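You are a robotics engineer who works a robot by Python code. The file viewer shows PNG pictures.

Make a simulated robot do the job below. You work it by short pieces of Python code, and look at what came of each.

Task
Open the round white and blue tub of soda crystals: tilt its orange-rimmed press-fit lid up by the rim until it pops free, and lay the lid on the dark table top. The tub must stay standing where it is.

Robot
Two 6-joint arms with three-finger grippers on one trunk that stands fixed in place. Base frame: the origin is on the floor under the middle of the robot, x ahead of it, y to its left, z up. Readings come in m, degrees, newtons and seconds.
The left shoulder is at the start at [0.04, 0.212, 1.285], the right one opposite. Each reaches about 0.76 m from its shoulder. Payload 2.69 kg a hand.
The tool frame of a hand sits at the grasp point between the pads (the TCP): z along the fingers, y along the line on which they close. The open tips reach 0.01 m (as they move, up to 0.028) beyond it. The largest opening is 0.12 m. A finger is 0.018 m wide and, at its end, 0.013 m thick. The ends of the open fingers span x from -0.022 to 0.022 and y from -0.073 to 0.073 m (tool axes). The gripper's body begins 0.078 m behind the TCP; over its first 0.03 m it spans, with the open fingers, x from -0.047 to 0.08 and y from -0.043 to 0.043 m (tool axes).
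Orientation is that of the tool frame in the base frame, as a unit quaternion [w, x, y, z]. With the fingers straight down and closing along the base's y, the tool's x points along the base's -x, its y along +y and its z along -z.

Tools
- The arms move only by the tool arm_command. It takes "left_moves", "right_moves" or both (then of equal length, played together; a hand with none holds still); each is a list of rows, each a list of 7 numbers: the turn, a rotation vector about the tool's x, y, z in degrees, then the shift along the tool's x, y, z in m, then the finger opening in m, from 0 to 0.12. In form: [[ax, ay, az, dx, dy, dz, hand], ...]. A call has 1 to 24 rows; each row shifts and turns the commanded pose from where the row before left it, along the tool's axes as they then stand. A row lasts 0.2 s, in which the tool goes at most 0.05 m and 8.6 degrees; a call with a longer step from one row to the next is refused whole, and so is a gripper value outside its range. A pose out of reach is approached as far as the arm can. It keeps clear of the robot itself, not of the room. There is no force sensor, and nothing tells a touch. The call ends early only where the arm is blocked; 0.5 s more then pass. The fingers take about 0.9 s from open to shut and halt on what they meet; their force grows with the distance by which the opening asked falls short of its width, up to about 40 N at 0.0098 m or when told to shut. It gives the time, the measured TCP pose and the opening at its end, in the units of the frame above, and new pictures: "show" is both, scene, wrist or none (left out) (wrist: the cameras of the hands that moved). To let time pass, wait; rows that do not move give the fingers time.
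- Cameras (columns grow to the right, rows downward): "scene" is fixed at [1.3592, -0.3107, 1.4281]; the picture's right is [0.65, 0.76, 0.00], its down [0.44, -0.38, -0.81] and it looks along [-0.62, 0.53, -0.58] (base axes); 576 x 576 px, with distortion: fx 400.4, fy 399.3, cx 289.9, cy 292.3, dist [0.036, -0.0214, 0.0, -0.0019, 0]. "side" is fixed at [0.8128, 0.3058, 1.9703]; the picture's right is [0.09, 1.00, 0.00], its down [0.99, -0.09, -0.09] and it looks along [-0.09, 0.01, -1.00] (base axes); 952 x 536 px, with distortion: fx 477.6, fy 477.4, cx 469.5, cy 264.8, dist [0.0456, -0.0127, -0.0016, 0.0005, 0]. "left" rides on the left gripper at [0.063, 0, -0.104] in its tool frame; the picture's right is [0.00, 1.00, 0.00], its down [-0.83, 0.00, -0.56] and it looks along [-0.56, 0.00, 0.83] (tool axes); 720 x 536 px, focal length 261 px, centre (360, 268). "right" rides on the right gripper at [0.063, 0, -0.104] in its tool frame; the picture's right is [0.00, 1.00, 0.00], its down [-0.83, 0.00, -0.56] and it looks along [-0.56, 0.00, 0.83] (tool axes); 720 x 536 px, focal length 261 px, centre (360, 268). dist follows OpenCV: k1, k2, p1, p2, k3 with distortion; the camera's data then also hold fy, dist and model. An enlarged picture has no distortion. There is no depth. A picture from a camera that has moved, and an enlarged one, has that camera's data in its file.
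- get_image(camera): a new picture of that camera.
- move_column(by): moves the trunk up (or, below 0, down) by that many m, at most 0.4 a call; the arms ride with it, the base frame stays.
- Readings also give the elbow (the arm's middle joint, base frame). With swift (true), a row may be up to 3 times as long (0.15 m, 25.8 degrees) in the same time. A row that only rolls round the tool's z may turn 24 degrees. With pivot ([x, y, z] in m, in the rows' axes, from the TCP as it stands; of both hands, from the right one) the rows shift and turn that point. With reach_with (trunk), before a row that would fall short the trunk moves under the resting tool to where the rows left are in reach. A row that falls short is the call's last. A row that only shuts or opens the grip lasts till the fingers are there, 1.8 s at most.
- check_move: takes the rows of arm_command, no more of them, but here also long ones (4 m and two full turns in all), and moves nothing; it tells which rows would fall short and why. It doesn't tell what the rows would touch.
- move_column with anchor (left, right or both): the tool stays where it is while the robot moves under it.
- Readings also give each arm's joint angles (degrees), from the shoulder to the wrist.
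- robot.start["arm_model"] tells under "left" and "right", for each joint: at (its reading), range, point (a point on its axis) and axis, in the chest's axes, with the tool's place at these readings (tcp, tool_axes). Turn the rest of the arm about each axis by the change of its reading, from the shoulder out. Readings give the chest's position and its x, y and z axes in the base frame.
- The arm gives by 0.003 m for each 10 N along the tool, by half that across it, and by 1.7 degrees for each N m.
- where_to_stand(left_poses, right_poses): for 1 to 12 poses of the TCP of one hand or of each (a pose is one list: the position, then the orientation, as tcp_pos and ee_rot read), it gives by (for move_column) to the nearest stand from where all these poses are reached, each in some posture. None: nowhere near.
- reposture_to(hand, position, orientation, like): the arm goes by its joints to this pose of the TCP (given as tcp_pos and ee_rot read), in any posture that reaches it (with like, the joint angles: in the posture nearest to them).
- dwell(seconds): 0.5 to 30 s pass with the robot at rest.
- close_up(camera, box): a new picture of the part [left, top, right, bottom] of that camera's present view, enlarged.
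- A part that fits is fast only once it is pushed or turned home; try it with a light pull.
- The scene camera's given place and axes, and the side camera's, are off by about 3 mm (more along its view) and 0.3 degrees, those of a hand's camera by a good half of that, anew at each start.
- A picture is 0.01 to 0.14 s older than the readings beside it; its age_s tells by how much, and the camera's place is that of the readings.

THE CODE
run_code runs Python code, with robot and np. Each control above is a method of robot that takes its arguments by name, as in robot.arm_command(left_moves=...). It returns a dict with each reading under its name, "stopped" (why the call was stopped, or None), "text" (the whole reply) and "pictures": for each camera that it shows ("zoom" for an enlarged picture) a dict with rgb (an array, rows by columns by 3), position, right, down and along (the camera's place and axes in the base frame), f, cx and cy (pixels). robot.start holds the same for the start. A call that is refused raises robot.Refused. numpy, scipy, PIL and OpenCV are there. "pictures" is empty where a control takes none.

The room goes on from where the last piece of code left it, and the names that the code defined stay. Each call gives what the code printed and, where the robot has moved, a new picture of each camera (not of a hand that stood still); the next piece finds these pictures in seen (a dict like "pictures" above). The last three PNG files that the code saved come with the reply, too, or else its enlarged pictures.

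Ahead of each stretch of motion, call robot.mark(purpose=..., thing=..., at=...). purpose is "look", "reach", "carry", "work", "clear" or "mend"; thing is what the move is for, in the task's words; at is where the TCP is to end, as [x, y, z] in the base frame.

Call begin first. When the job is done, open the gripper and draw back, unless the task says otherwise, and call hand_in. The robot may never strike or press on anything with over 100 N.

Request:
begin()

```text
The code runs in /workdir/runs/start0.
time: 0.0
left_tcp_pos: [0.2771, 0.3654, 0.9641]
left_ee_rot: [0.0, 0.0, 1.0, 0.0]
left_gripper_width: 0.1203
left_joint angles: [-1.6, 58.8, 0.0, 124.8, 62.7, -105.8, 30.5]
left_elbow: [0.0649, 0.4638, 1.1329]
right_tcp_pos: [0.4544, -0.2121, 0.9113]
right_ee_rot: [0.0, -0.001, 1.0, 0.001]
right_gripper_width: 0.1201
right_joint angles: [33.6, 0.0, 0.0, 81.2, 0.0, -114.8, 0.0]
right_elbow: [0.2267, -0.2129, 1.0547]
trunk travel left (down, up): [-0.411, 0.086]
chest position: [0.0007, 0.0014, 1.2842]
chest axes: [[1.0, 0.0, -0.0002], [0.0, 1.0, -0.0002], [0.0002, 0.0002, 1.0]]
at 0 s; pictures: scene, right, left, side
```

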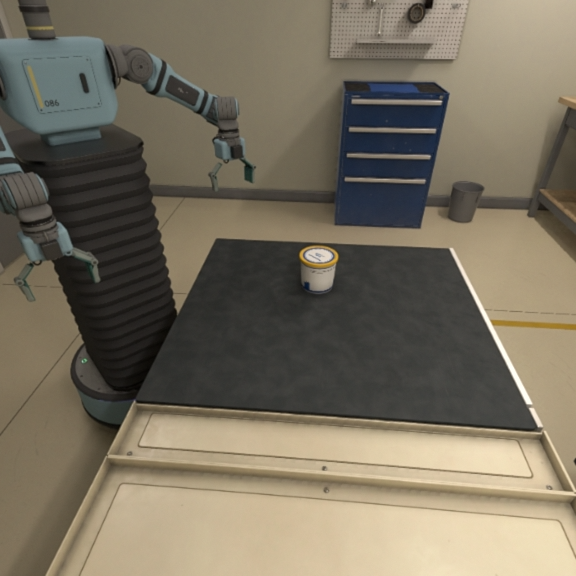

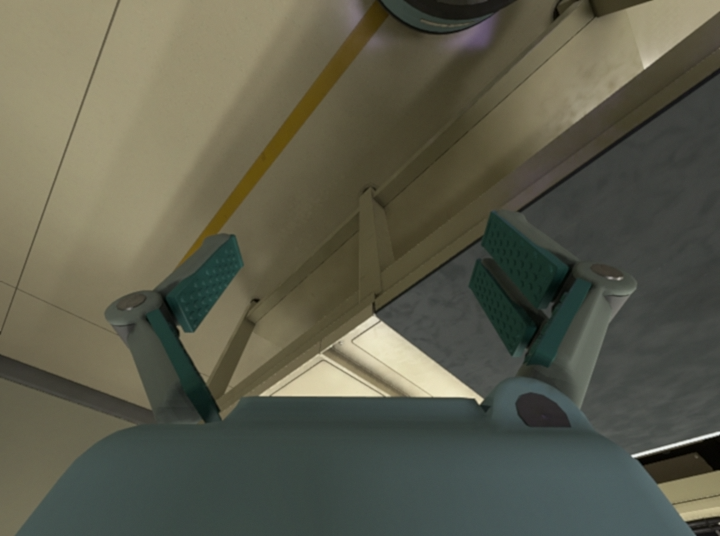

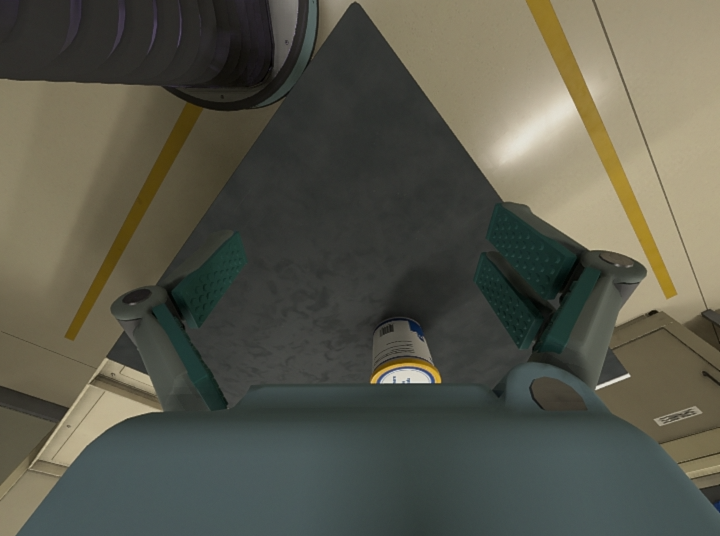

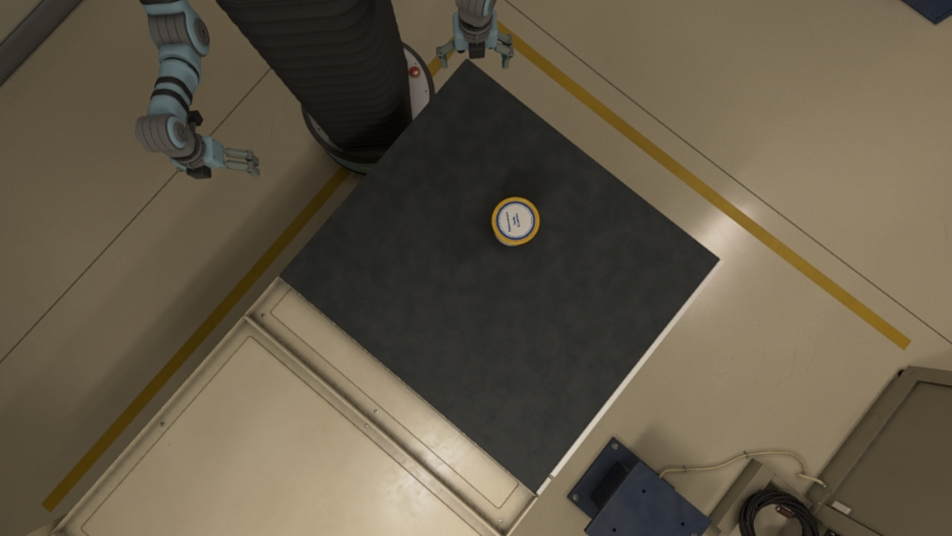

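```python
import json
from PIL import Image
print(robot.start.keys())
print(robot.start['text'])
print(json.dumps(robot.start['arm_model'],default=lambda o:np.array(o).tolist()))
for k,p in robot.start['pictures'].items():
    print(k,{a:(np.array(b).tolist() if a!='rgb' else b.shape) for a,b in p.items()})
z1=robot.close_up(camera='scene',box=[280,225,360,305])
z2=robot.close_up(camera='side',box=[476,181,556,261])
z3=robot.close_up(camera='left',box=[355,300,455,400])
for z in (z1,z2,z3):
    p=z['pictures']['zoom']
    print({a:(np.array(b).tolist() if a!='rgb' else b.shape) for a,b in p.items()})
```

```text
dict_keys(['stopped', 'text', 'time', 'left_tcp_pos', 'left_ee_rot', 'left_gripper_width', 'left_joint angles', 'left_elbow', 'right_tcp_pos', 'right_ee_rot', 'right_gripper_width', 'right_joint angles', 'right_elbow', 'trunk travel left (down, up)', 'chest position', 'chest axes', 'pictures', 'arm_model'])
time: 0.0
left_tcp_pos: [0.2771, 0.3654, 0.9641]
left_ee_rot: [0.0, 0.0, 1.0, 0.0]
left_gripper_width: 0.1203
left_joint angles: [-1.6, 58.8, 0.0, 124.8, 62.7, -105.8, 30.5]
left_elbow: [0.0649, 0.4638, 1.1329]
right_tcp_pos: [0.4544, -0.2121, 0.9113]
right_ee_rot: [0.0, -0.001, 1.0, 0.001]
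right_gripper_width: 0.1201
right_joint angles: [33.6, 0.0, 0.0, 81.2, 0.0, -114.8, 0.0]
right_elbow: [0.2267, -0.2129, 1.0547]
trunk travel left (down, up): [-0.411, 0.086]
chest position: [0.0007, 0.0014, 1.2842]
chest axes: [[1.0, 0.0, -0.0002], [0.0, 1.0, -0.0002], [0.0002, 0.0002, 1.0]]
{"left": {"at": [-1.57, 58.83, 0.0, 124.78, 62.75, -105.82, 30.49], "range": [[-66.0, 170.0], [-23.0, 147.0], [0.0, 0.0], [2.0, 144.0], [-164.0, 164.0], [-115.0, 115.0], [-172.0, 172.0]], "point": [[0.0398, 0.1472, 0.0001], [0.0398, 0.2119, 0.0001], [0.0386, 0.2871, -0.0454], [0.0634, 0.4627, -0.1523], [0.1422, 0.4449, -0.1436], [0.2769, 0.3656, -0.0993], [0.2769, 0.3656, -0.1543]], "axis": [[0.0, -1.0, -0.0002], [0.9996, 0.0, -0.0272], [0.0, 0.0, 0.0], [-0.0233, -0.5175, -0.8554], [-0.829, 0.4881, -0.2728], [-0.5073, -0.8617, -0.0002], [-0.0002, -0.0001, 1.0]], "slides": [false, false, false, false, false, false, false], "tcp": [0.2769, 0.3656, -0.3197], "tool_axes": [[-1.0, 0.0, -0.0002], [0.0, 1.0, 0.0001], [0.0002, 0.0001, -1.0]]}, "right": {"at": [33.64, 0.0, 0.0, 81.17, 0.0, -114.82, 0.01], "range": [[-66.0, 170.0], [-23.0, 147.0], [0.0, 0.0], [2.0, 144.0], [-164.0, 164.0], [-115.0, 115.0], [-172.0, 172.0]], "point": [[0.0398, -0.1476, 0.0001], [0.0398, -0.2123, 0.0001], [0.0885, -0.2122, -0.0731], [0.2253, -0.2122, -0.2286], [0.3063, -0.2122, -0.2216], [0.4538, -0.2122, -0.1534], [0.4538, -0.2122, -0.2084]], "axis": [[0.0, -1.0, -0.0002], [-0.8324, 0.0001, -0.5542], [0.0, 0.0, 0.0], [0.0, -1.0, -0.0001], [0.9076, -0.0001, 0.4198], [0.0, -1.0, -0.0001], [0.0001, 0.0001, -1.0]], "slides": [false, false, false, false, false, false, false], "tcp": [0.4538, -0.2122, -0.3738], "tool_axes": [[-1.0, 0.0002, -0.0001], [0.0002, 1.0, 0.0001], [0.0001, 0.0001, -1.0]]}}
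scene {'position': [1.3592, -0.3107, 1.4281], 'right': [0.6481, 0.7615, 0.0], 'down': [0.4443, -0.3781, -0.8122], 'along': [-0.6185, 0.5264, -0.5834], 'f': 400.4, 'cx': 289.9, 'cy': 292.3, 'fy': 399.3, 'dist': [0.036, -0.0214, 0.0, -0.0019, 0.0], 'model': 'radial', 'age_s': 0.065, 'rgb': (576, 576, 3)}
right {'position': [0.3908, -0.2116, 1.014], 'right': [-0.0047, 1.0, 0.0006], 'down': [0.8311, 0.0036, 0.5561], 'along': [0.5561, 0.0031, -0.8312], 'f': 261.1, 'cx': 360.0, 'cy': 268.0, 'age_s': 0.033, 'rgb': (536, 720, 3)}
left {'position': [0.2152, 0.3661, 1.0684], 'right': [0.0049, 1.0, -0.001], 'down': [0.8309, -0.0035, 0.5565], 'along': [0.5564, -0.0035, -0.8309], 'f': 261.1, 'cx': 360.0, 'cy': 268.0, 'age_s': 0.044, 'rgb': (536, 720, 3)}
side {'position': [0.8128, 0.3058, 1.9703], 'right': [0.093, 0.9957, 0.0], 'down': [0.992, -0.0926, -0.0857], 'along': [-0.0854, 0.008, -0.9963], 'f': 477.6, 'cx': 469.5, 'cy': 264.8, 'fy': 477.4, 'dist': [0.0456, -0.0127, -0.0016, 0.0005, 0.0], 'model': 'radial', 'age_s': 0.064, 'rgb': (536, 952, 3)}
{'position': [1.3592, -0.3107, 1.4281], 'right': [0.6481, 0.7615, 0.0], 'down': [0.4443, -0.3781, -0.8122], 'along': [-0.6185, 0.5264, -0.5834], 'f': 2878.8, 'cx': 71.5, 'cy': 484.5, 'age_s': 0.065, 'rgb': (576, 576, 3)}
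{'position': [0.8128, 0.3058, 1.9703], 'right': [0.093, 0.9957, 0.0], 'down': [0.992, -0.0926, -0.0857], 'along': [-0.0854, 0.008, -0.9963], 'f': 3211.4, 'cx': 163.8, 'cy': 562.2, 'age_s': 0.064, 'rgb': (537, 952, 3)}
{'position': [0.2152, 0.3661, 1.0684], 'right': [0.0049, 1.0, -0.001], 'down': [0.8309, -0.0035, 0.5565], 'along': [0.5564, -0.0035, -0.8309], 'f': 1399.3, 'cx': 118.8, 'cy': -171.5, 'age_s': 0.044, 'rgb': (536, 720, 3)}
at 0 s; pictures: 002_zoom.png, 003_zoom.png, 004_zoom.png
```

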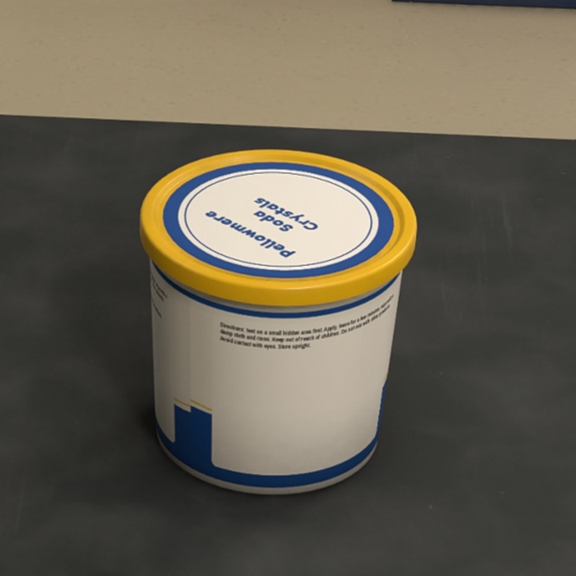

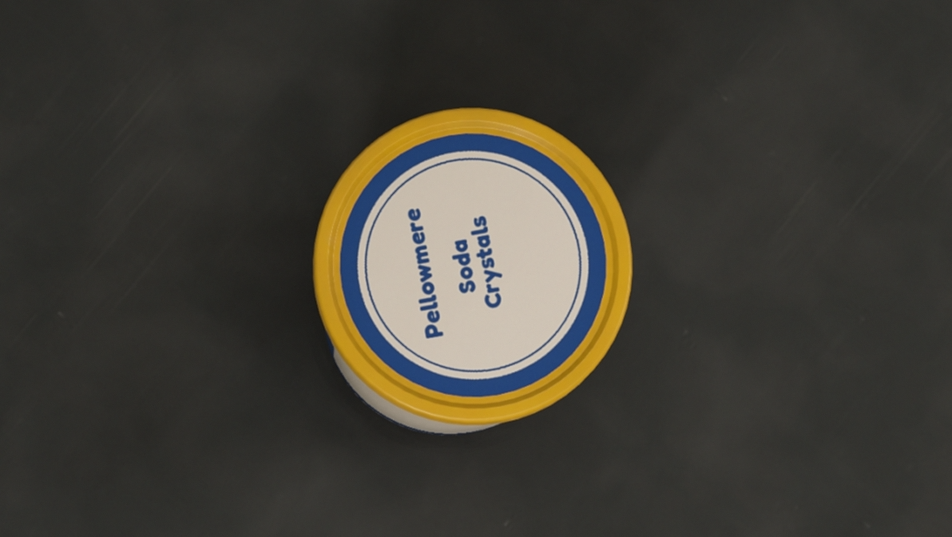

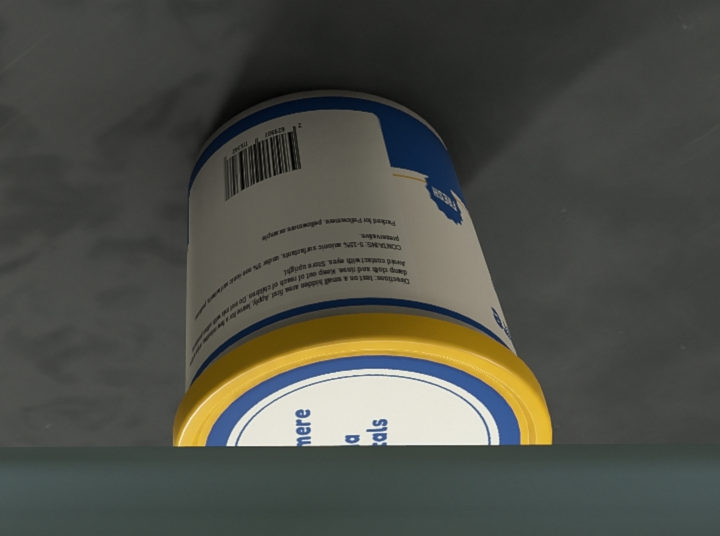

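```python
import cv2
from scipy.optimize import least_squares
from scipy.spatial.transform import Rotation as Rot
def cam_axes(p):
    return np.array(p['position']),np.array([p['right'],p['down'],p['along']])
def proj(p,X):
    o,R=cam_axes(p); c=(np.atleast_2d(X)-o)@R.T
    x=c[:,0]/c[:,2]; y=c[:,1]/c[:,2]
    if 'dist' in p and p['dist'] is not None:
        k1,k2,p1,p2,k3=p['dist']; r2=x*x+y*y; rad=1+k1*r2+k2*r2**2+k3*r2**3
        x,y=x*rad+2*p1*x*y+p2*(r2+2*x*x), y*rad+p1*(r2+2*y*y)+2*p2*x*y
    return np.c_[p['f']*x+p['cx'],p.get('fy',p['f'])*y+p['cy']]
def ray(p,uv):
    o,R=cam_axes(p)
    K=np.array([[p['f'],0,p['cx']],[0,p.get('fy',p['f']),p['cy']],[0,0,1]])
    d=np.array(p.get('dist',[0]*5),float)
    n=cv2.undistortPoints(np.array([[uv]],float),K,d)[0,0]
    v=np.array([n[0],n[1],1])@R
    return o,v/np.linalg.norm(v)
def onz(p,uv,z):
    o,v=ray(p,uv); return o+v*(z-o[2])/v[2]
def tri(*obs):
    A=np.zeros((3,3));b=np.zeros(3);rs=[]
    for p,uv in obs:
        o,v=ray(p,uv);M=np.eye(3)-np.outer(v,v);A+=M;b+=M@o;rs.append((o,M))
    X=np.linalg.solve(A,b)
    return X,[round(float(np.linalg.norm(M@(X-o))),4) for o,M in rs]
P1,P2,P3=[z['pictures']['zoom'] for z in (z1,z2,z3)]
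S=robot.start['pictures']
print('lid centre',tri((P1,(278,214)),(P2,(473,265))))
print('table corners')
print(tri((S['scene'],(216,238.5)),(S['side'],(467.5,59)),(S['left'],(356,2))))
print(tri((S['scene'],(449,248.5)),(S['side'],(719,259))))
print(tri((S['scene'],(136,401)),(S['side'],(279,276))))
print(tri((S['scene'],(537,430)),(S['side'],(537,493))))
def ymask(p):
    hsv=cv2.cvtColor(p['rgb'].astype(np.uint8),cv2.COLOR_RGB2HSV)
    return ((hsv[...,0]>14)&(hsv[...,0]<32)&(hsv[...,1]>150)&(hsv[...,2]>60)).astype(np.uint8)
for i,p in enumerate((P1,P2,P3)):
    m=ymask(p)
    cs,_=cv2.findContours(m,cv2.RETR_CCOMP,cv2.CHAIN_APPROX_NONE)
    cs=sorted(cs,key=cv2.contourArea)[::-1]
    for c in cs[:2]: print(i,len(c),cv2.fitEllipse(c) if len(c)>5 else None, cv2.boundingRect(c))
a=robot.close_up(camera='scene',box=[295,240,345,300])
```

```text
lid centre (array([0.61549039, 0.43708462, 0.8133362 ]), [0.0005, 0.0005])
table corners
(array([0.138129  , 0.36152431, 0.70058343]), [0.0026, 0.0018, 0.0009])
(array([0.75084626, 0.97631606, 0.69534462]), [0.0008, 0.0008])
(array([ 0.68675133, -0.18869223,  0.70306079]), [0.0009, 0.0009])
(array([1.30130185, 0.43214502, 0.6898325 ]), [0.003, 0.003])
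0 655 ((277.6697082519531, 226.88987731933594), (157.47845458984375, 281.3956298828125), 92.46239471435547) (140, 148, 278, 158)
0 525 ((277.91168212890625, 219.6673583984375), (119.1041030883789, 234.28366088867188), 92.54651641845703) (161, 160, 235, 120)
1 900 ((472.4595642089844, 265.75384521484375), (316.7901611328125, 319.8235168457031), 103.8211441040039) (313, 107, 320, 318)
1 756 ((472.58154296875, 264.8046569824219), (265.7848815917969, 269.423583984375), 108.44639587402344) (338, 132, 270, 267)
2 1051 ((362.07275390625, 447.86187744140625), (252.2223358154297, 359.6137390136719), 84.36192321777344) (174, 313, 379, 134)
2 28 ((486.9990234375, 359.2350769042969), (2.891413688659668, 16.573606491088867), 114.10159301757812) (480, 356, 15, 8)
at 0 s; pictures: 005_zoom.png
```

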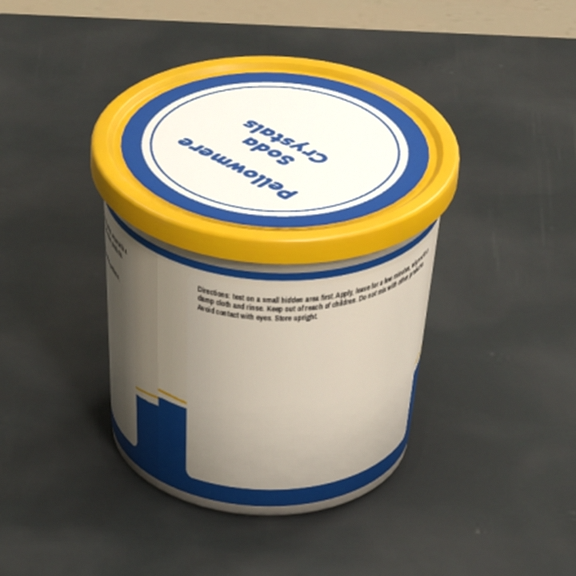

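```python
P4=a['pictures']['zoom']
from scipy.spatial import ConvexHull
th=np.linspace(0,2*np.pi,361)[:-1]
def circ(c,r,z): return np.c_[c[0]+r*np.cos(th),c[1]+r*np.sin(th),np.full_like(th,z)]
def hull_dist(pts,poly):
    h=ConvexHull(poly); return (pts@h.equations[:,:2].T+h.equations[:,2]).max(1)
def outer(p):
    m=ymask(p); cs,_=cv2.findContours(m,cv2.RETR_EXTERNAL,cv2.CHAIN_APPROX_NONE)
    return max(cs,key=cv2.contourArea)[:,0,:].astype(float)
def inner(p):
    m=ymask(p); cs,_=cv2.findContours(m,cv2.RETR_CCOMP,cv2.CHAIN_APPROX_NONE)
    return sorted(cs,key=cv2.contourArea)[::-1][1][:,0,:].astype(float)
o4,o2,o3=outer(P4),outer(P2),outer(P3); o3=o3[o3[:,1]<440]; o3=o3[hull_dist(o3,o3)>-3]
i4,i2=inner(P4),inner(P2)
def res(x):
    c=x[:2];R,zt,zb,ri,zi=x[2:7]
    out=[]
    for p,o,off in ((P4,o4,0),(P2,o2,x[7:9]),(P3,o3,x[9:11])):
        poly=proj(p,np.r_[circ(c,R,zb),circ(c,R,zt-0.0015),circ(c,R-0.0015,zt)])+off
        out.append(hull_dist(o[::4]+0.5,poly))
    for p,o,off in ((P4,i4,0),(P2,i2,x[7:9])):
        out.append(hull_dist(o[::4]+0.5,proj(p,circ(c,ri,zi))+off))
    out.append(x[7:9]*0.2);out.append(x[9:11]*0.4)
    return np.concatenate(out)
f=least_squares(res,[0.615,0.437,0.058,0.815,0.803,0.049,0.813,0,0,0,0],loss='soft_l1',x_scale=[.001]*7+[1]*4)
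print(f.x.round(4),np.abs(f.fun).mean())
c=f.x[:2]
def draw(p,curves,name,off=0):
    im=np.ascontiguousarray(p['rgb'].astype(np.uint8)).copy(); im=cv2.resize(im,None,fx=2,fy=2,interpolation=cv2.INTER_CUBIC)
    for X,col in curves:
        cv2.polylines(im,[((proj(p,X)+off)*2).round().astype(np.int32)],True,col,1)
    Image.fromarray(im).save(name)
cur=[(circ(c,f.x[2],f.x[3]),(255,0,0)),(circ(c,f.x[2],f.x[4]),(0,255,0)),(circ(c,0.05,0.70),(255,0,255)),(circ(c,0.054,0.795),(0,255,255))]
draw(P4,cur,'a.png');draw(P3,cur,'b.png',f.x[9:11]);draw(P2,cur,'c.png',f.x[7:9])
```

```text
[ 0.6143  0.4378  0.0582  0.8122  0.8035  0.0492  0.8106  0.4814  2.7724
  5.8664 21.3136] 0.45537095971116254
at 0 s; pictures: a.png, b.png, c.png
```

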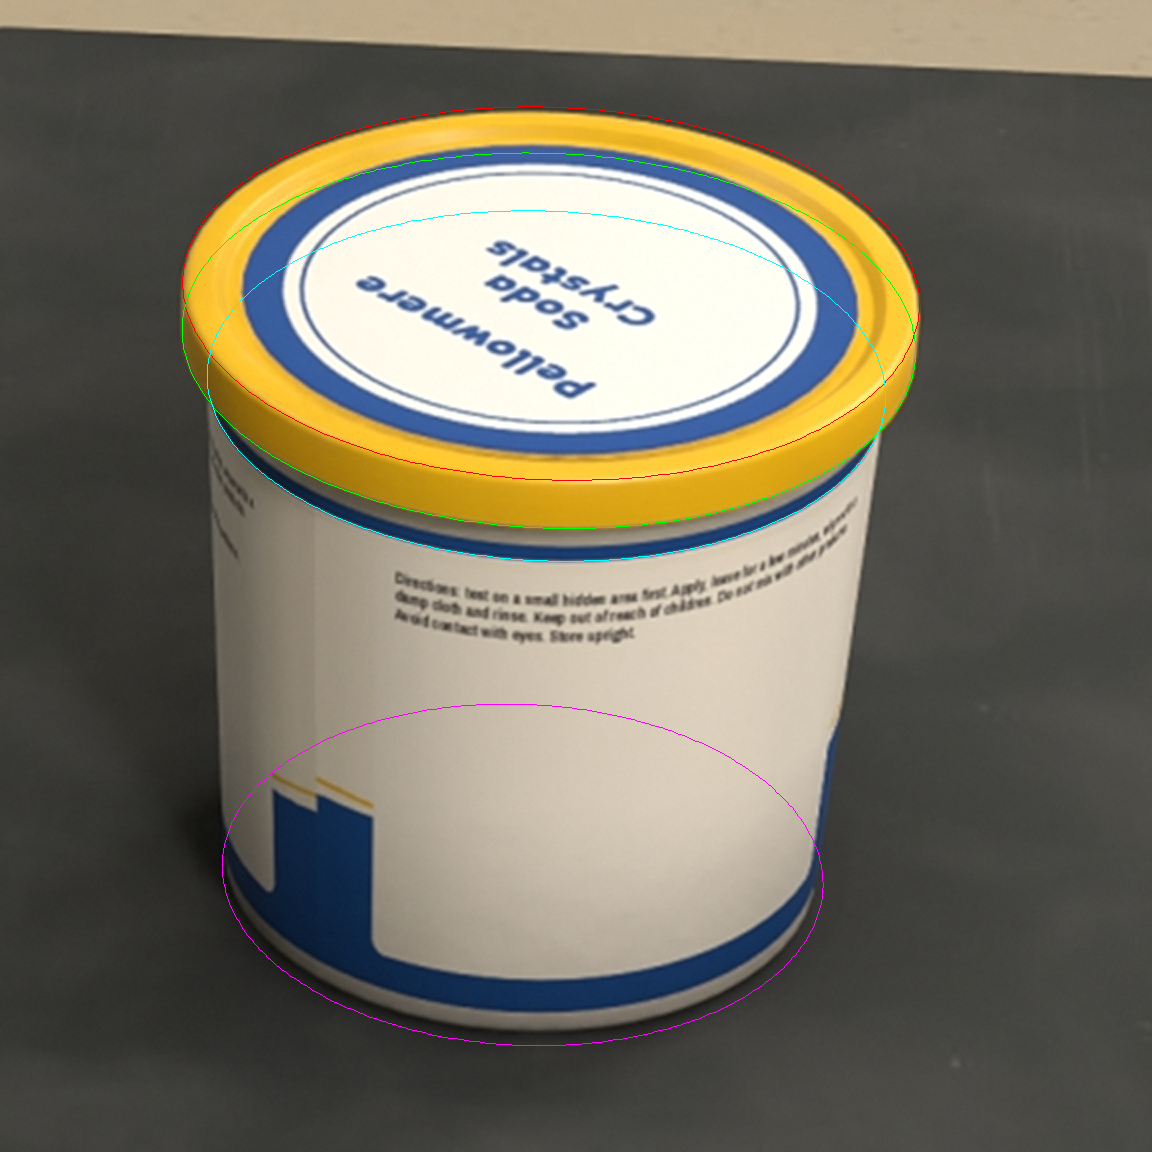

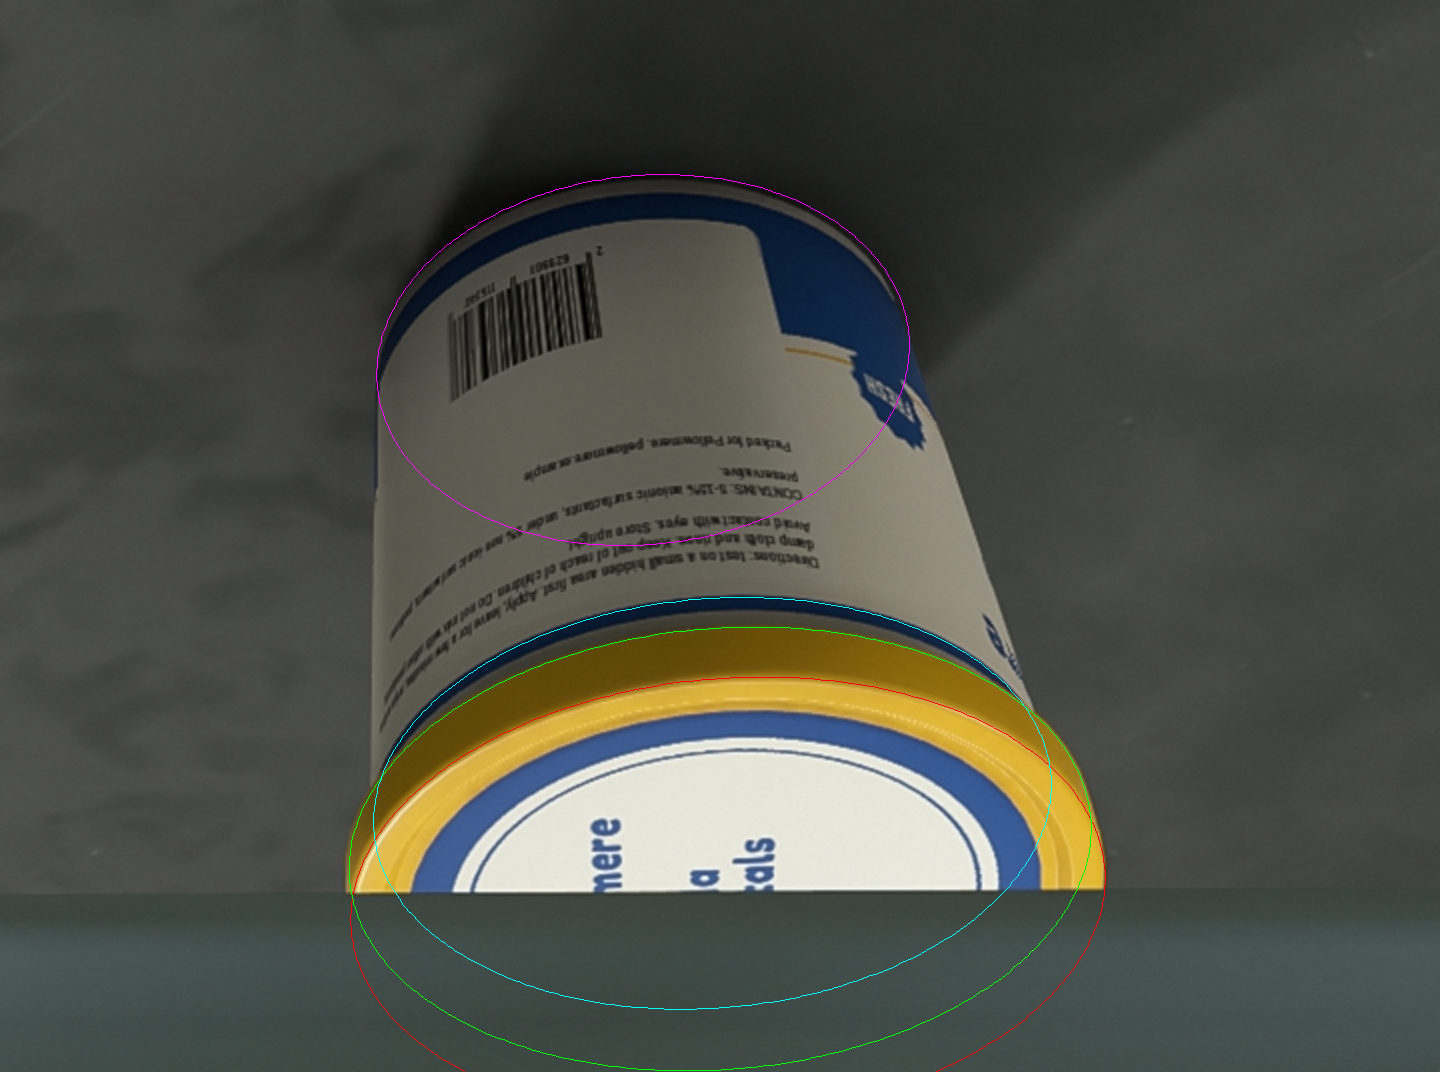

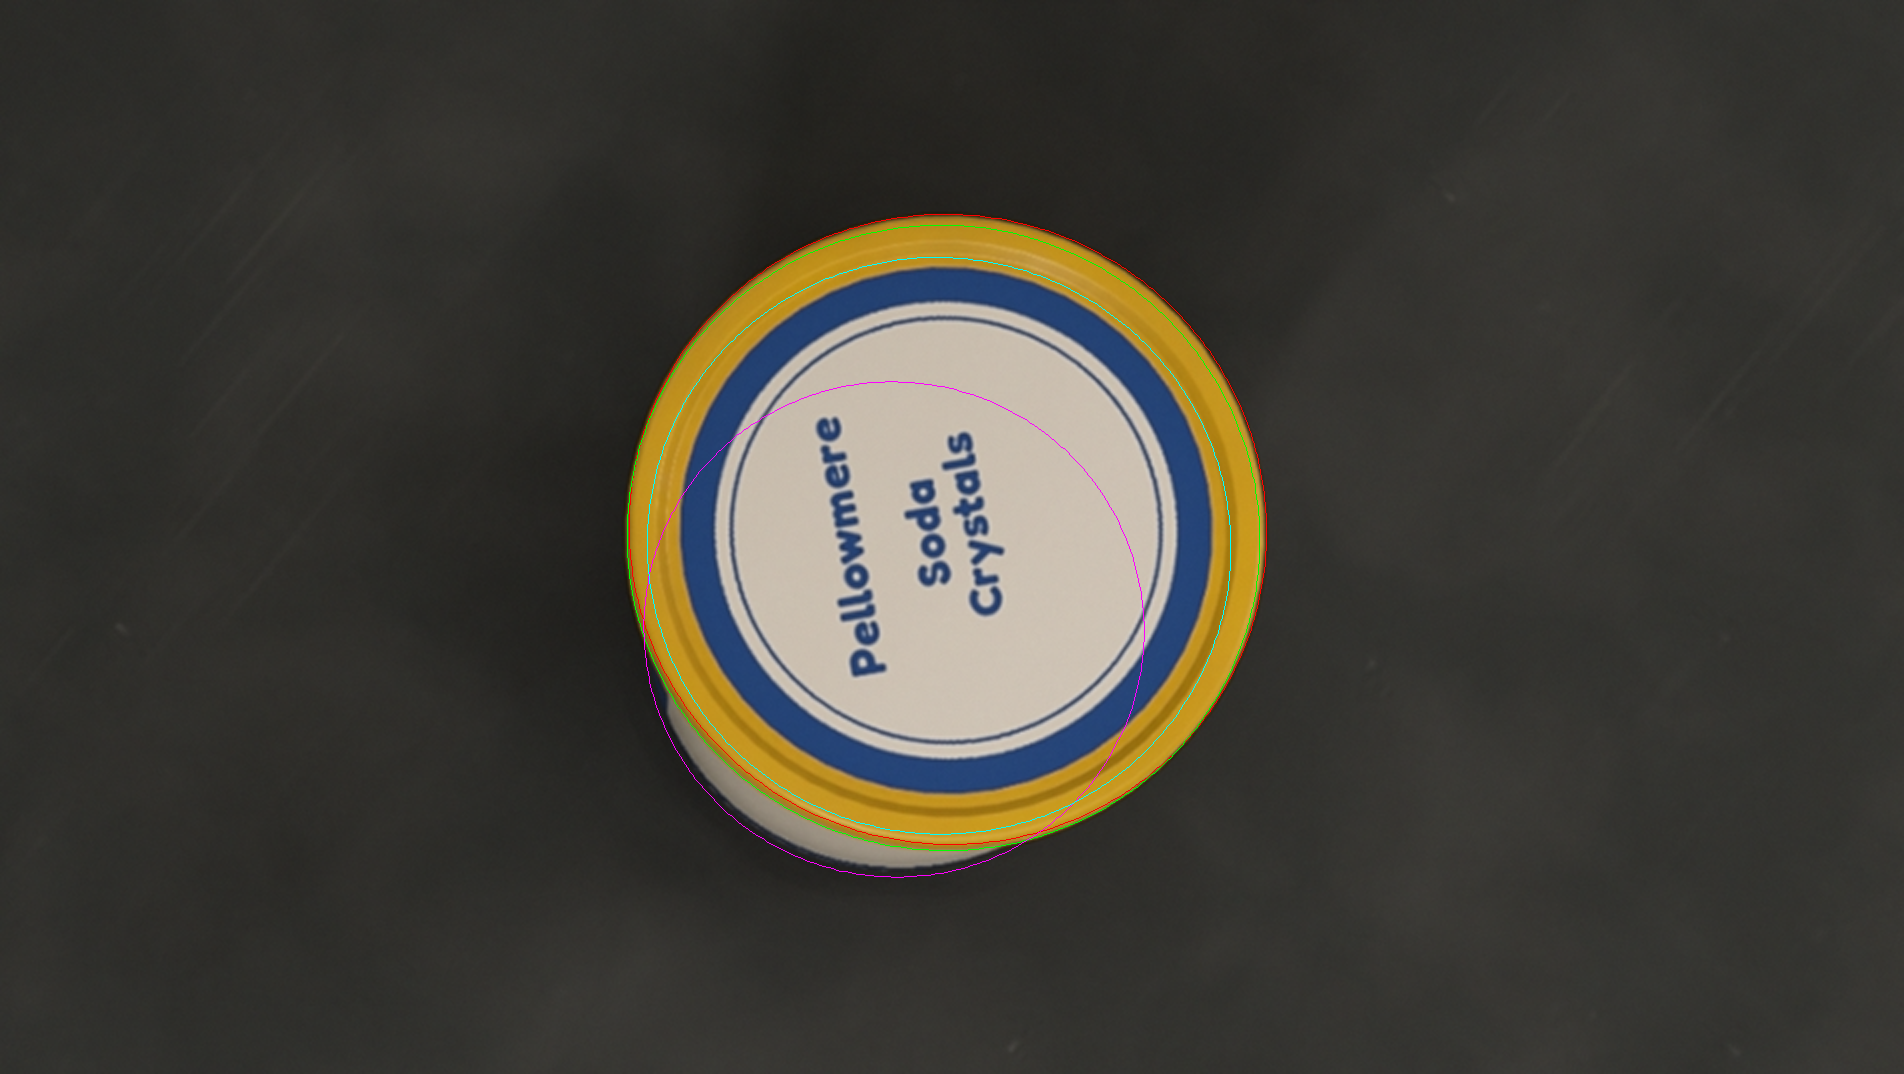

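```python
AM=robot.start['arm_model']['left']
at=np.array(AM['at']);rng=np.array(AM['range']);pts=np.array(AM['point']);axs=np.array(AM['axis'])
R0=np.array(AM['tool_axes']).T; t0=np.array(AM['tcp'])
def fk(q,chest):
    R=np.eye(3);t=np.zeros(3)
    for i in range(7):
        if i==2: continue
        Ri=Rot.from_rotvec(axs[i]/np.linalg.norm(axs[i])*np.radians(q[i]-at[i])).as_matrix()
        t=t+R@(pts[i]-Ri@pts[i]); R=R@Ri
    return R@t0+t+chest,R@R0
idx=[0,1,3,4,5,6]
def ik(p,R,chest,q0):
    def r(x):
        q=np.zeros(7);q[idx]=x;pp,RR=fk(q,chest)
        return np.r_[(pp-p),0.2*Rot.from_matrix(RR@R.T).as_rotvec()]
    s=least_squares(r,np.clip(np.array(q0)[idx],rng[idx,0]+.01,rng[idx,1]-.01),bounds=(rng[idx,0],rng[idx,1]))
    q=np.zeros(7);q[idx]=s.x;return q,np.linalg.norm(s.fun)
def quat(R):
    x,y,z,w=Rot.from_matrix(R).as_quat();return [w,x,y,z]
def mat(q): return Rot.from_quat([q[1],q[2],q[3],q[0]]).as_matrix()
Rdown=np.diag([-1.,1,-1])
def ori(yaw,lean,roll=0):
    return (Rot.from_euler('z',yaw,degrees=True)*Rot.from_euler('x',roll,degrees=True)*Rot.from_euler('y',-lean,degrees=True)).as_matrix()@Rdown
C=np.array([0.6143,0.4378,0.808])
print(ori(21.5,30).round(3))
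for lean in (26,28,30,33):
  for dz in (-0.14,-0.18,-0.22,-0.26):
    ch=np.array([0.0007,0.0014,1.2842+dz])
    q,e=ik(C,ori(21.5,lean),ch,at)
    q2,e2=ik(C+[0,0,.015],ori(21.5,lean,-15),ch,q)
    q3,e3=ik(np.array([0.44,0.36,0.71]),ori(21.5,0),ch,q)
    q4,e4=ik(np.array(robot.start['left_tcp_pos']),Rdown,ch,at)
    print(lean,dz,q.round(0),round(e,4),q2.round(0),round(e2,4),q3.round(0),round(e3,4),round(e4,4))
print(robot.where_to_stand(left_poses=[list(C)+quat(ori(21.5,30))])['text'])
Rr=ori(48,90)
print(robot.where_to_stand(right_poses=[[0.60,0.42,0.76]+quat(Rr)])['text'])
k1=robot.close_up(camera='left',box=[100,200,280,420]);k2=robot.close_up(camera='left',box=[450,180,660,420])
```

```text
[[-0.806 -0.367  0.465]
 [-0.317  0.93   0.183]
 [-0.5    0.    -0.866]]
26 -0.14 [ 68.  21.   0.  12.   7. -55.   1.] 0.0021 [ 68.  26.   0.  12.  28. -58.  -7.] 0.0023 [ 62.  18.   0.   2.   9. -74.   2.] 0.0395 0.0049
26 -0.18 [ 64.  22.   0.  29.   8. -69.   3.] 0.0 [ 65.  27.   0.  28.  27. -70.  -1.] 0.0 [  32.   22.    0.   74.   20. -106.   15.] 0.0 0.013
26 -0.22 [ 65.  22.   0.  37.   8. -78.   3.] 0.0 [ 66.  28.   0.  35.  26. -77.   2.] 0.0 [  34.   24.    0.   79.   21. -114.   17.] 0.0 0.024
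26 -0.26 [ 69.  22.   0.  39.   7. -84.   3.] 0.0 [ 70.  28.   0.  37.  24. -83.   3.] 0.0 [  35.   27.    0.   84.   28. -115.   19.] 0.0204 0.038
28 -0.14 [ 62.  21.   0.  24.   8. -60.   3.] 0.0 [ 62.  27.   0.  24.  29. -61.  -3.] 0.0 [ 30.  21.   0.  66.  18. -98.  13.] 0.0 0.0049
28 -0.18 [ 60.  22.   0.  37.   9. -71.   4.] 0.0 [ 60.  28.   0.  36.  28. -71.   2.] 0.0 [  32.   22.    0.   74.   20. -106.   15.] 0.0 0.013
28 -0.22 [ 62.  22.   0.  42.   9. -78.   4.] 0.0 [ 63.  28.   0.  41.  27. -78.   4.] 0.0 [  34.   24.    0.   79.   21. -114.   17.] 0.0 0.024
28 -0.26 [ 66.  23.   0.  45.   8. -84.   4.] 0.0 [ 66.  29.   0.  43.  26. -83.   5.] 0.0 [  35.   27.    0.   84.   28. -115.   19.] 0.0204 0.038
30 -0.14 [ 57.  21.   0.  32.   9. -62.   4.] 0.0 [ 57.  27.   0.  33.  29. -62.  -0.] 0.0 [ 30.  21.   0.  66.  18. -98.  13.] 0.0 0.0049
30 -0.18 [ 57.  22.   0.  42.   9. -71.   5.] 0.0 [ 57.  28.   0.  42.  29. -71.   4.] 0.0 [  32.   22.    0.   74.   20. -106.   15.] 0.0 0.013
30 -0.22 [ 59.  23.   0.  47.   9. -78.   5.] 0.0 [ 59.  29.   0.  46.  28. -78.   6.] 0.0 [  34.   24.    0.   79.   21. -114.   17.] 0.0 0.024
30 -0.26 [ 63.  23.   0.  50.   9. -84.   5.] 0.0 [ 63.  29.   0.  48.  26. -83.   7.] 0.0 [  35.   27.    0.   84.   28. -115.   19.] 0.0204 0.038
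33 -0.14 [ 52.  21.   0.  40.  10. -62.   6.] 0.0 [ 52.  27.   0.  41.  30. -62.   3.] 0.0 [ 30.  21.   0.  66.  18. -98.  13.] 0.0 0.0049
33 -0.18 [ 53.  22.   0.  48.  10. -70.   7.] 0.0 [ 53.  28.   0.  48.  29. -70.   6.] 0.0 [  32.   22.    0.   74.   20. -106.   15.] 0.0 0.013
33 -0.22 [ 56.  23.   0.  53.  10. -78.   7.] 0.0 [ 55.  29.   0.  52.  28. -76.   8.] 0.0 [  34.   24.    0.   79.   21. -114.   17.] 0.0 0.024
33 -0.26 [ 59.  24.   0.  56.   9. -84.   6.] 0.0 [ 59.  30.   0.  55.  27. -82.   9.] 0.0 [  35.   27.    0.   84.   28. -115.   19.] 0.0204 0.038
by: -0.3
by: None
at 0 s; pictures: scene, side, 008_zoom.png, 009_zoom.png
```

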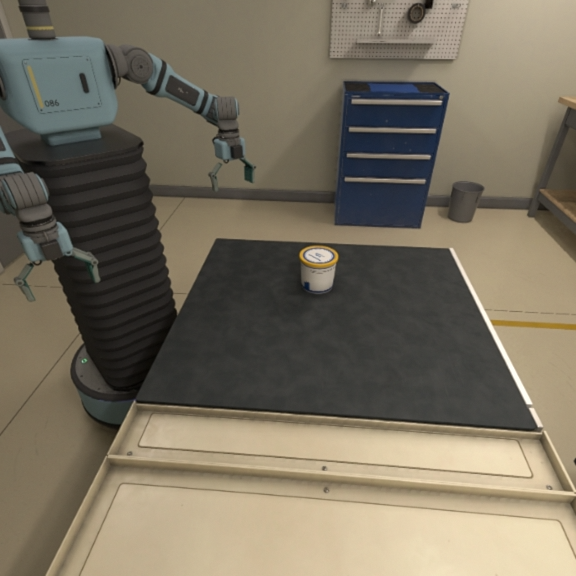

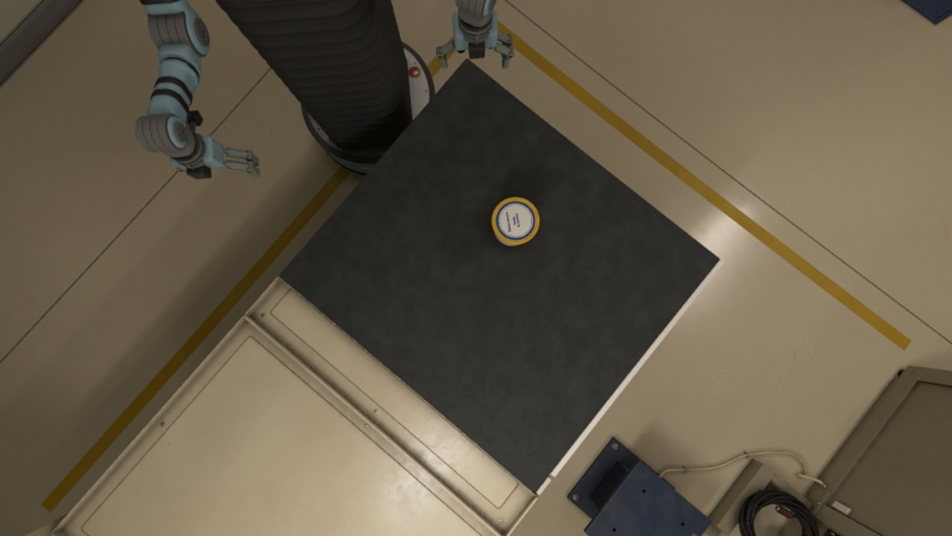

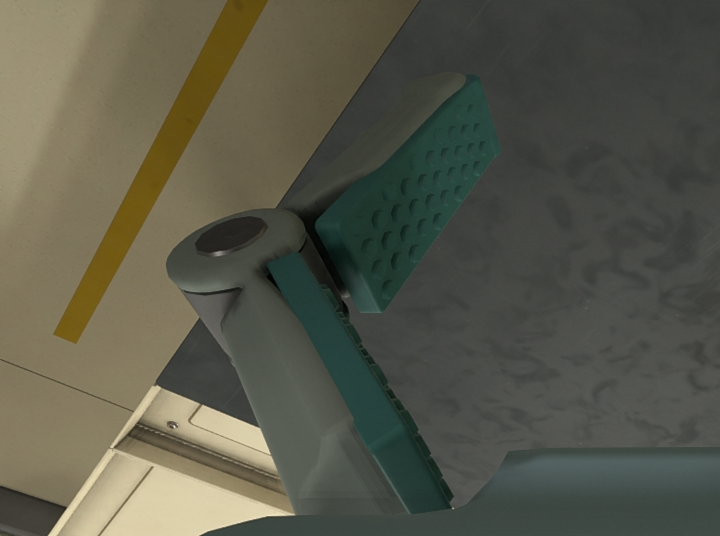

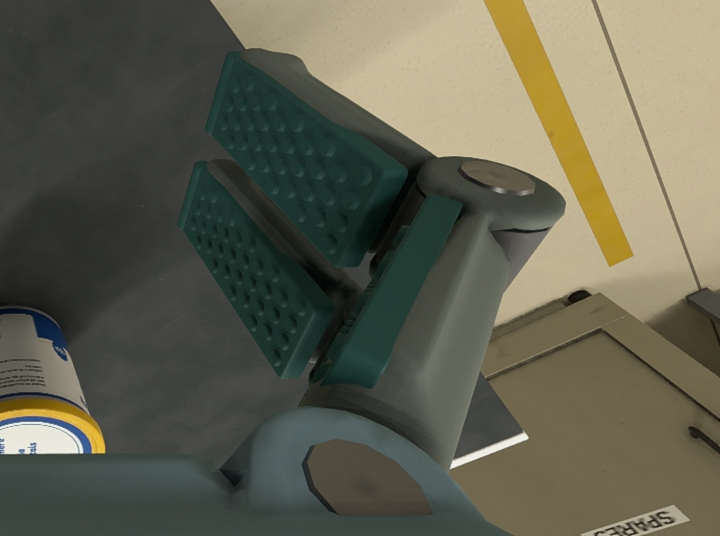

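```python
K1=k1['pictures']['zoom'];K2=k2['pictures']['zoom']
pL=np.array(robot.start['left_tcp_pos']);RL=mat(robot.start['left_ee_rot'])
def totool(p,pos,R):
    q=dict(p);q['position']=R.T@(np.array(p['position'])-pos)
    for k in('right','down','along'):q[k]=R.T@np.array(p[k])
    return q
T1,T2=totool(K1,pL,RL),totool(K2,pL,RL)
print({k:np.round(T1[k],4) for k in ('position','right','down','along')})
def ony(p,uv,y):
    o,v=ray(p,uv);return (o+v*(y-o[1])/v[1]).round(4)
for uv in [(480,77),(501,153),(342,222),(383,312)]: print('thumb',ony(T1,uv,-0.0602))
for uv in [(229,53),(205,130),(389,166),(341,266),(195,162),(177,224),(316,308),(281,378)]: print('pair',ony(T2,uv,0.0602))
for dz in (-0.15,-0.17,-0.19):
    ch=np.array([0.0007,0.0014,1.2842+dz])
    print(dz,ik(C,ori(21.5,30),ch,at)[0].round(0))
pre=C-0.06*ori(21.5,30)[:,2]
print(pre, ik(pre+[0,0,.17],ori(21.5,30),np.array([0.0007,0.0014,1.2842]),at))
```

```text
{'position': array([ 0.0619,  0.0007, -0.1043]), 'right': array([-0.0049,  1.    ,  0.001 ]), 'down': array([-0.8309, -0.0035, -0.5565]), 'along': array([-0.5564, -0.0035,  0.8309])}
thumb [ 0.0046 -0.0602  0.0145]
thumb [-0.0137 -0.0602  0.0141]
thumb [ 0.006  -0.0602 -0.0347]
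thumb [-0.0113 -0.0602 -0.0352]
pair [0.0213 0.0602 0.0066]
pair [0.0041 0.0602 0.0071]
pair [ 0.0231  0.0602 -0.0397]
pair [ 0.0067  0.0602 -0.0402]
pair [-0.0039  0.0602  0.0073]
pair [-0.0209  0.0602  0.0073]
pair [-0.0022  0.0602 -0.0396]
pair [-0.0183  0.0602 -0.0398]
-0.15 [ 57.  21.   0.  36.   9. -64.   5.]
-0.17 [ 57.  22.   0.  40.   9. -69.   5.]
-0.19 [ 58.  22.   0.  44.   9. -73.   5.]
[0.58638747 0.42680496 0.85996152] (array([ 50.70604647,  24.30309312,   0.        ,  64.57788887,
        11.96142596, -87.22841493,   9.00550012]), np.float64(7.461200129094581e-10))
at 0 s; pictures: none, as the robot has not moved
```

```python
# calibrate hand camera against its own pads
def adj(T,x):
    q=dict(T);dR=Rot.from_rotvec(x[3:6]).as_matrix()
    q['position']=np.array(T['position'])+x[:3]
    for k in('right','down','along'):q[k]=dR@np.array(T[k])
    return q
def rc(x):
    zt,zb,w=x[6:9];h=0.06015
    X1=[[.009,-h,zt],[-.009,-h,zt],[w,-h,zb],[-w,-h,zb]]
    X2=[[.022,h,zt],[.004,h,zt],[.013+w,h,zb],[.013-w,h,zb],[-.004,h,zt],[-.022,h,zt],[-.013+w,h,zb],[-.013-w,h,zb]]
    r1=proj(adj(T1,x),np.array(X1))-[(480,77),(501,153),(342,222),(383,312)]
    r2=proj(adj(T2,x),np.array(X2))-[(229,53),(205,130),(389,166),(341,266),(195,162),(177,224),(316,308),(281,378)]
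    return np.r_[r1.ravel()/2,r2.ravel()/2,x[:3]/0.002,x[3:6]/0.003,(zt-0.0105)/0.001]
fc=least_squares(rc,[0]*6+[.01,-.037,.009],x_scale=.001)
CAL=fc.x;print(CAL.round(4),fc.fun.round(1))
robot.mark(purpose='reach',thing='lid of the tub of soda crystals',at=[0.614,0.438,0.811])
r=robot.move_column(by=-0.17);print(r['text'])
```

```text
[ 0.     -0.0026  0.0002 -0.0038  0.0084  0.0009  0.0104 -0.0366  0.0086] [-1.5 -2.4 -0.8 -1.4  0.3  1.   1.6  1.1  1.3 -2.5  1.6 -0.9 -1.7  1.2
 -2.2  0.4  2.  -1.   1.6  0.2 -0.2  0.6 -0.5  1.4  0.  -1.3  0.1 -1.3
  2.8  0.3 -0.1]
time: 2.6
left_tcp_pos: [0.2762, 0.3659, 0.796]
left_ee_rot: [0.0, 0.0, 1.0, 0.0]
left_gripper_width: 0.1203
left_joint angles: [-1.8, 58.5, 0.0, 124.6, 62.4, -105.7, 30.2]
left_elbow: [0.0652, 0.4636, 0.9624]
right_tcp_pos: [0.4543, -0.2124, 0.7414]
right_ee_rot: [0.0, -0.001, 1.0, 0.001]
right_gripper_width: 0.1201
right_joint angles: [33.6, 0.0, 0.0, 80.9, 0.0, -114.4, 0.0]
right_elbow: [0.2234, -0.2127, 0.89]
trunk travel left (down, up): [-0.241, 0.256]
chest position: [-0.001, 0.0007, 1.1183]
chest axes: [[1.0, 0.0, 0.0], [0.0, 1.0, -0.0001], [0.0, 0.0001, 1.0]]
at 3 s; pictures: scene, right, left, side
```

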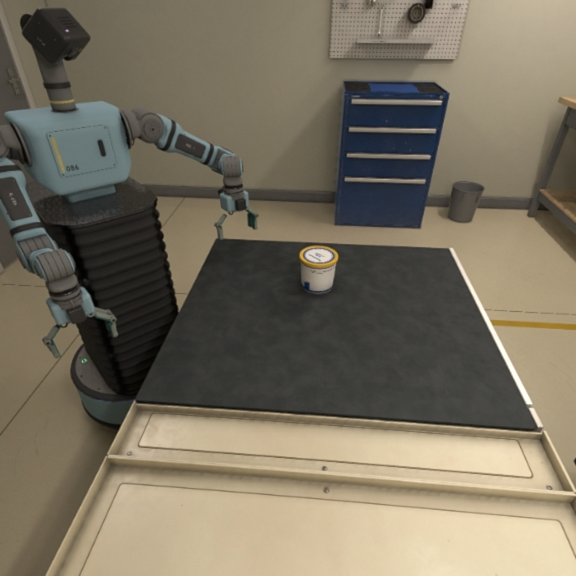

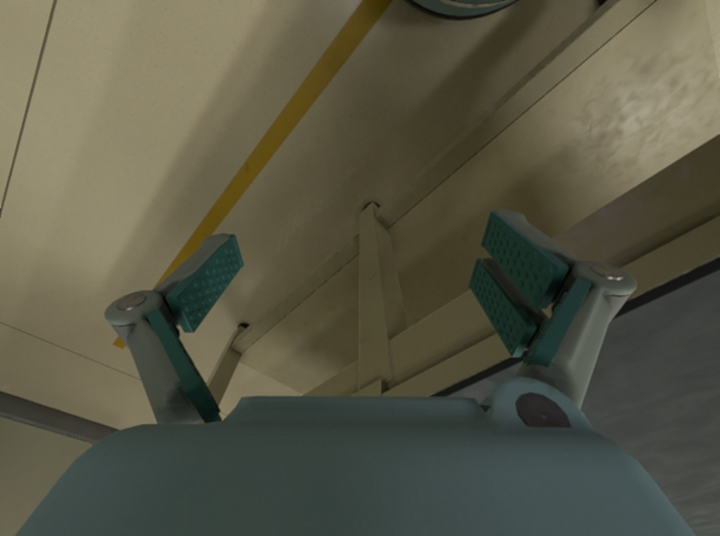

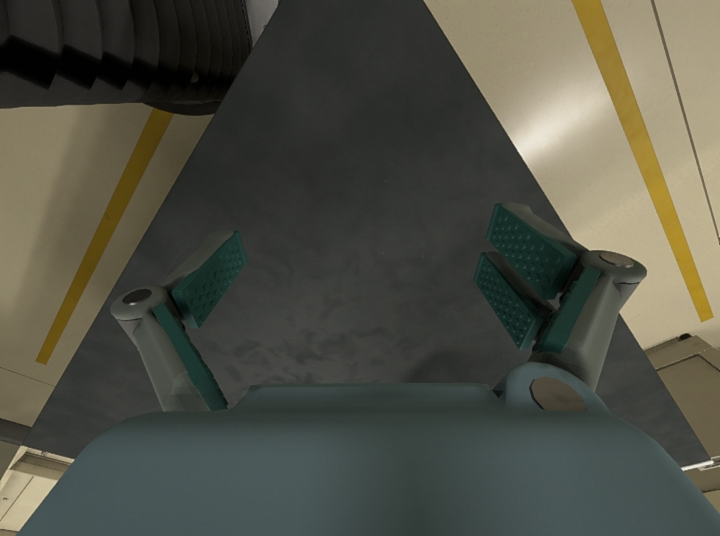

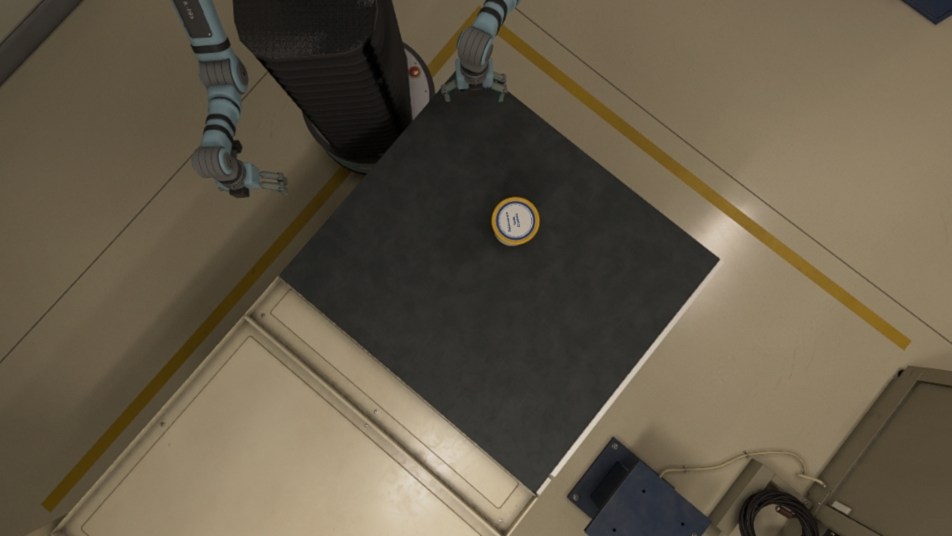

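```python
from scipy.spatial.transform import Slerp
def rows_from(p,R,poses):
    rows=[]
    for pp,RR,w in poses:
        rows.append([float(v) for v in np.r_[np.degrees(Rot.from_matrix(R.T@RR).as_rotvec()),R.T@(pp-p),w]])
        p,R=pp,RR
    return rows
def bez(P,s):
    P=[np.array(x,float) for x in P]
    while len(P)>1:P=[(1-s)*a+s*b for a,b in zip(P[:-1],P[1:])]
    return P[0]
def slerp(Ra,Rb,s): return Slerp([0,1],Rot.from_matrix([Ra,Rb]))(min(1,max(0,s))).as_matrix()
def ease(n,k=0.6):
    s=np.arange(1,n+1)/n; return (1-k)*s+k*(3*s**2-2*s**3)
def state(r): return np.array(r['left_tcp_pos']),mat(r['left_ee_rot'])
def lim(rows):
    a=np.array(rows);return np.linalg.norm(a[:,:3],axis=1).max().round(2),np.linalg.norm(a[:,3:6],axis=1).max().round(4)
cp,cR=state(r)
Rg=ori(21.5,30)
pre=C-0.045*Rg[:,2]
poses=[(bez([cp,cp+[0.10,0.005,0.06],pre+[-0.07,-0.027,0.035],pre],s),slerp(cR,Rg,s*1.1),0.12) for s in ease(11)]
rows=rows_from(cp,cR,poses);print(lim(rows))
for p_,_,_ in poses:print(p_.round(3))
ck=robot.check_move(left_moves=rows+[[0,0,0,0,0,0.045,0.12],[8,0,0,0,0,0,0.12]]);print(ck['text'])
```

```text
(np.float64(4.77), np.float64(0.0426))
[0.292 0.367 0.805]
[0.316 0.369 0.817]
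[0.347 0.373 0.83 ]
[0.385 0.378 0.843]
[0.425 0.385 0.853]
[0.466 0.394 0.86 ]
[0.505 0.403 0.863]
[0.538 0.412 0.861]
[0.564 0.419 0.857]
[0.582 0.425 0.852]
[0.593 0.43  0.847]
left hand would fall short: row 4 (row 4: joint 5 at its end (1 is at the shoulder); short by 0.04 m and 4.0 degrees; another posture of the arm reaches the last pose; with reach_with the robot looks for a place from which the rows are in reach)
at 3 s; pictures: scene, side
```

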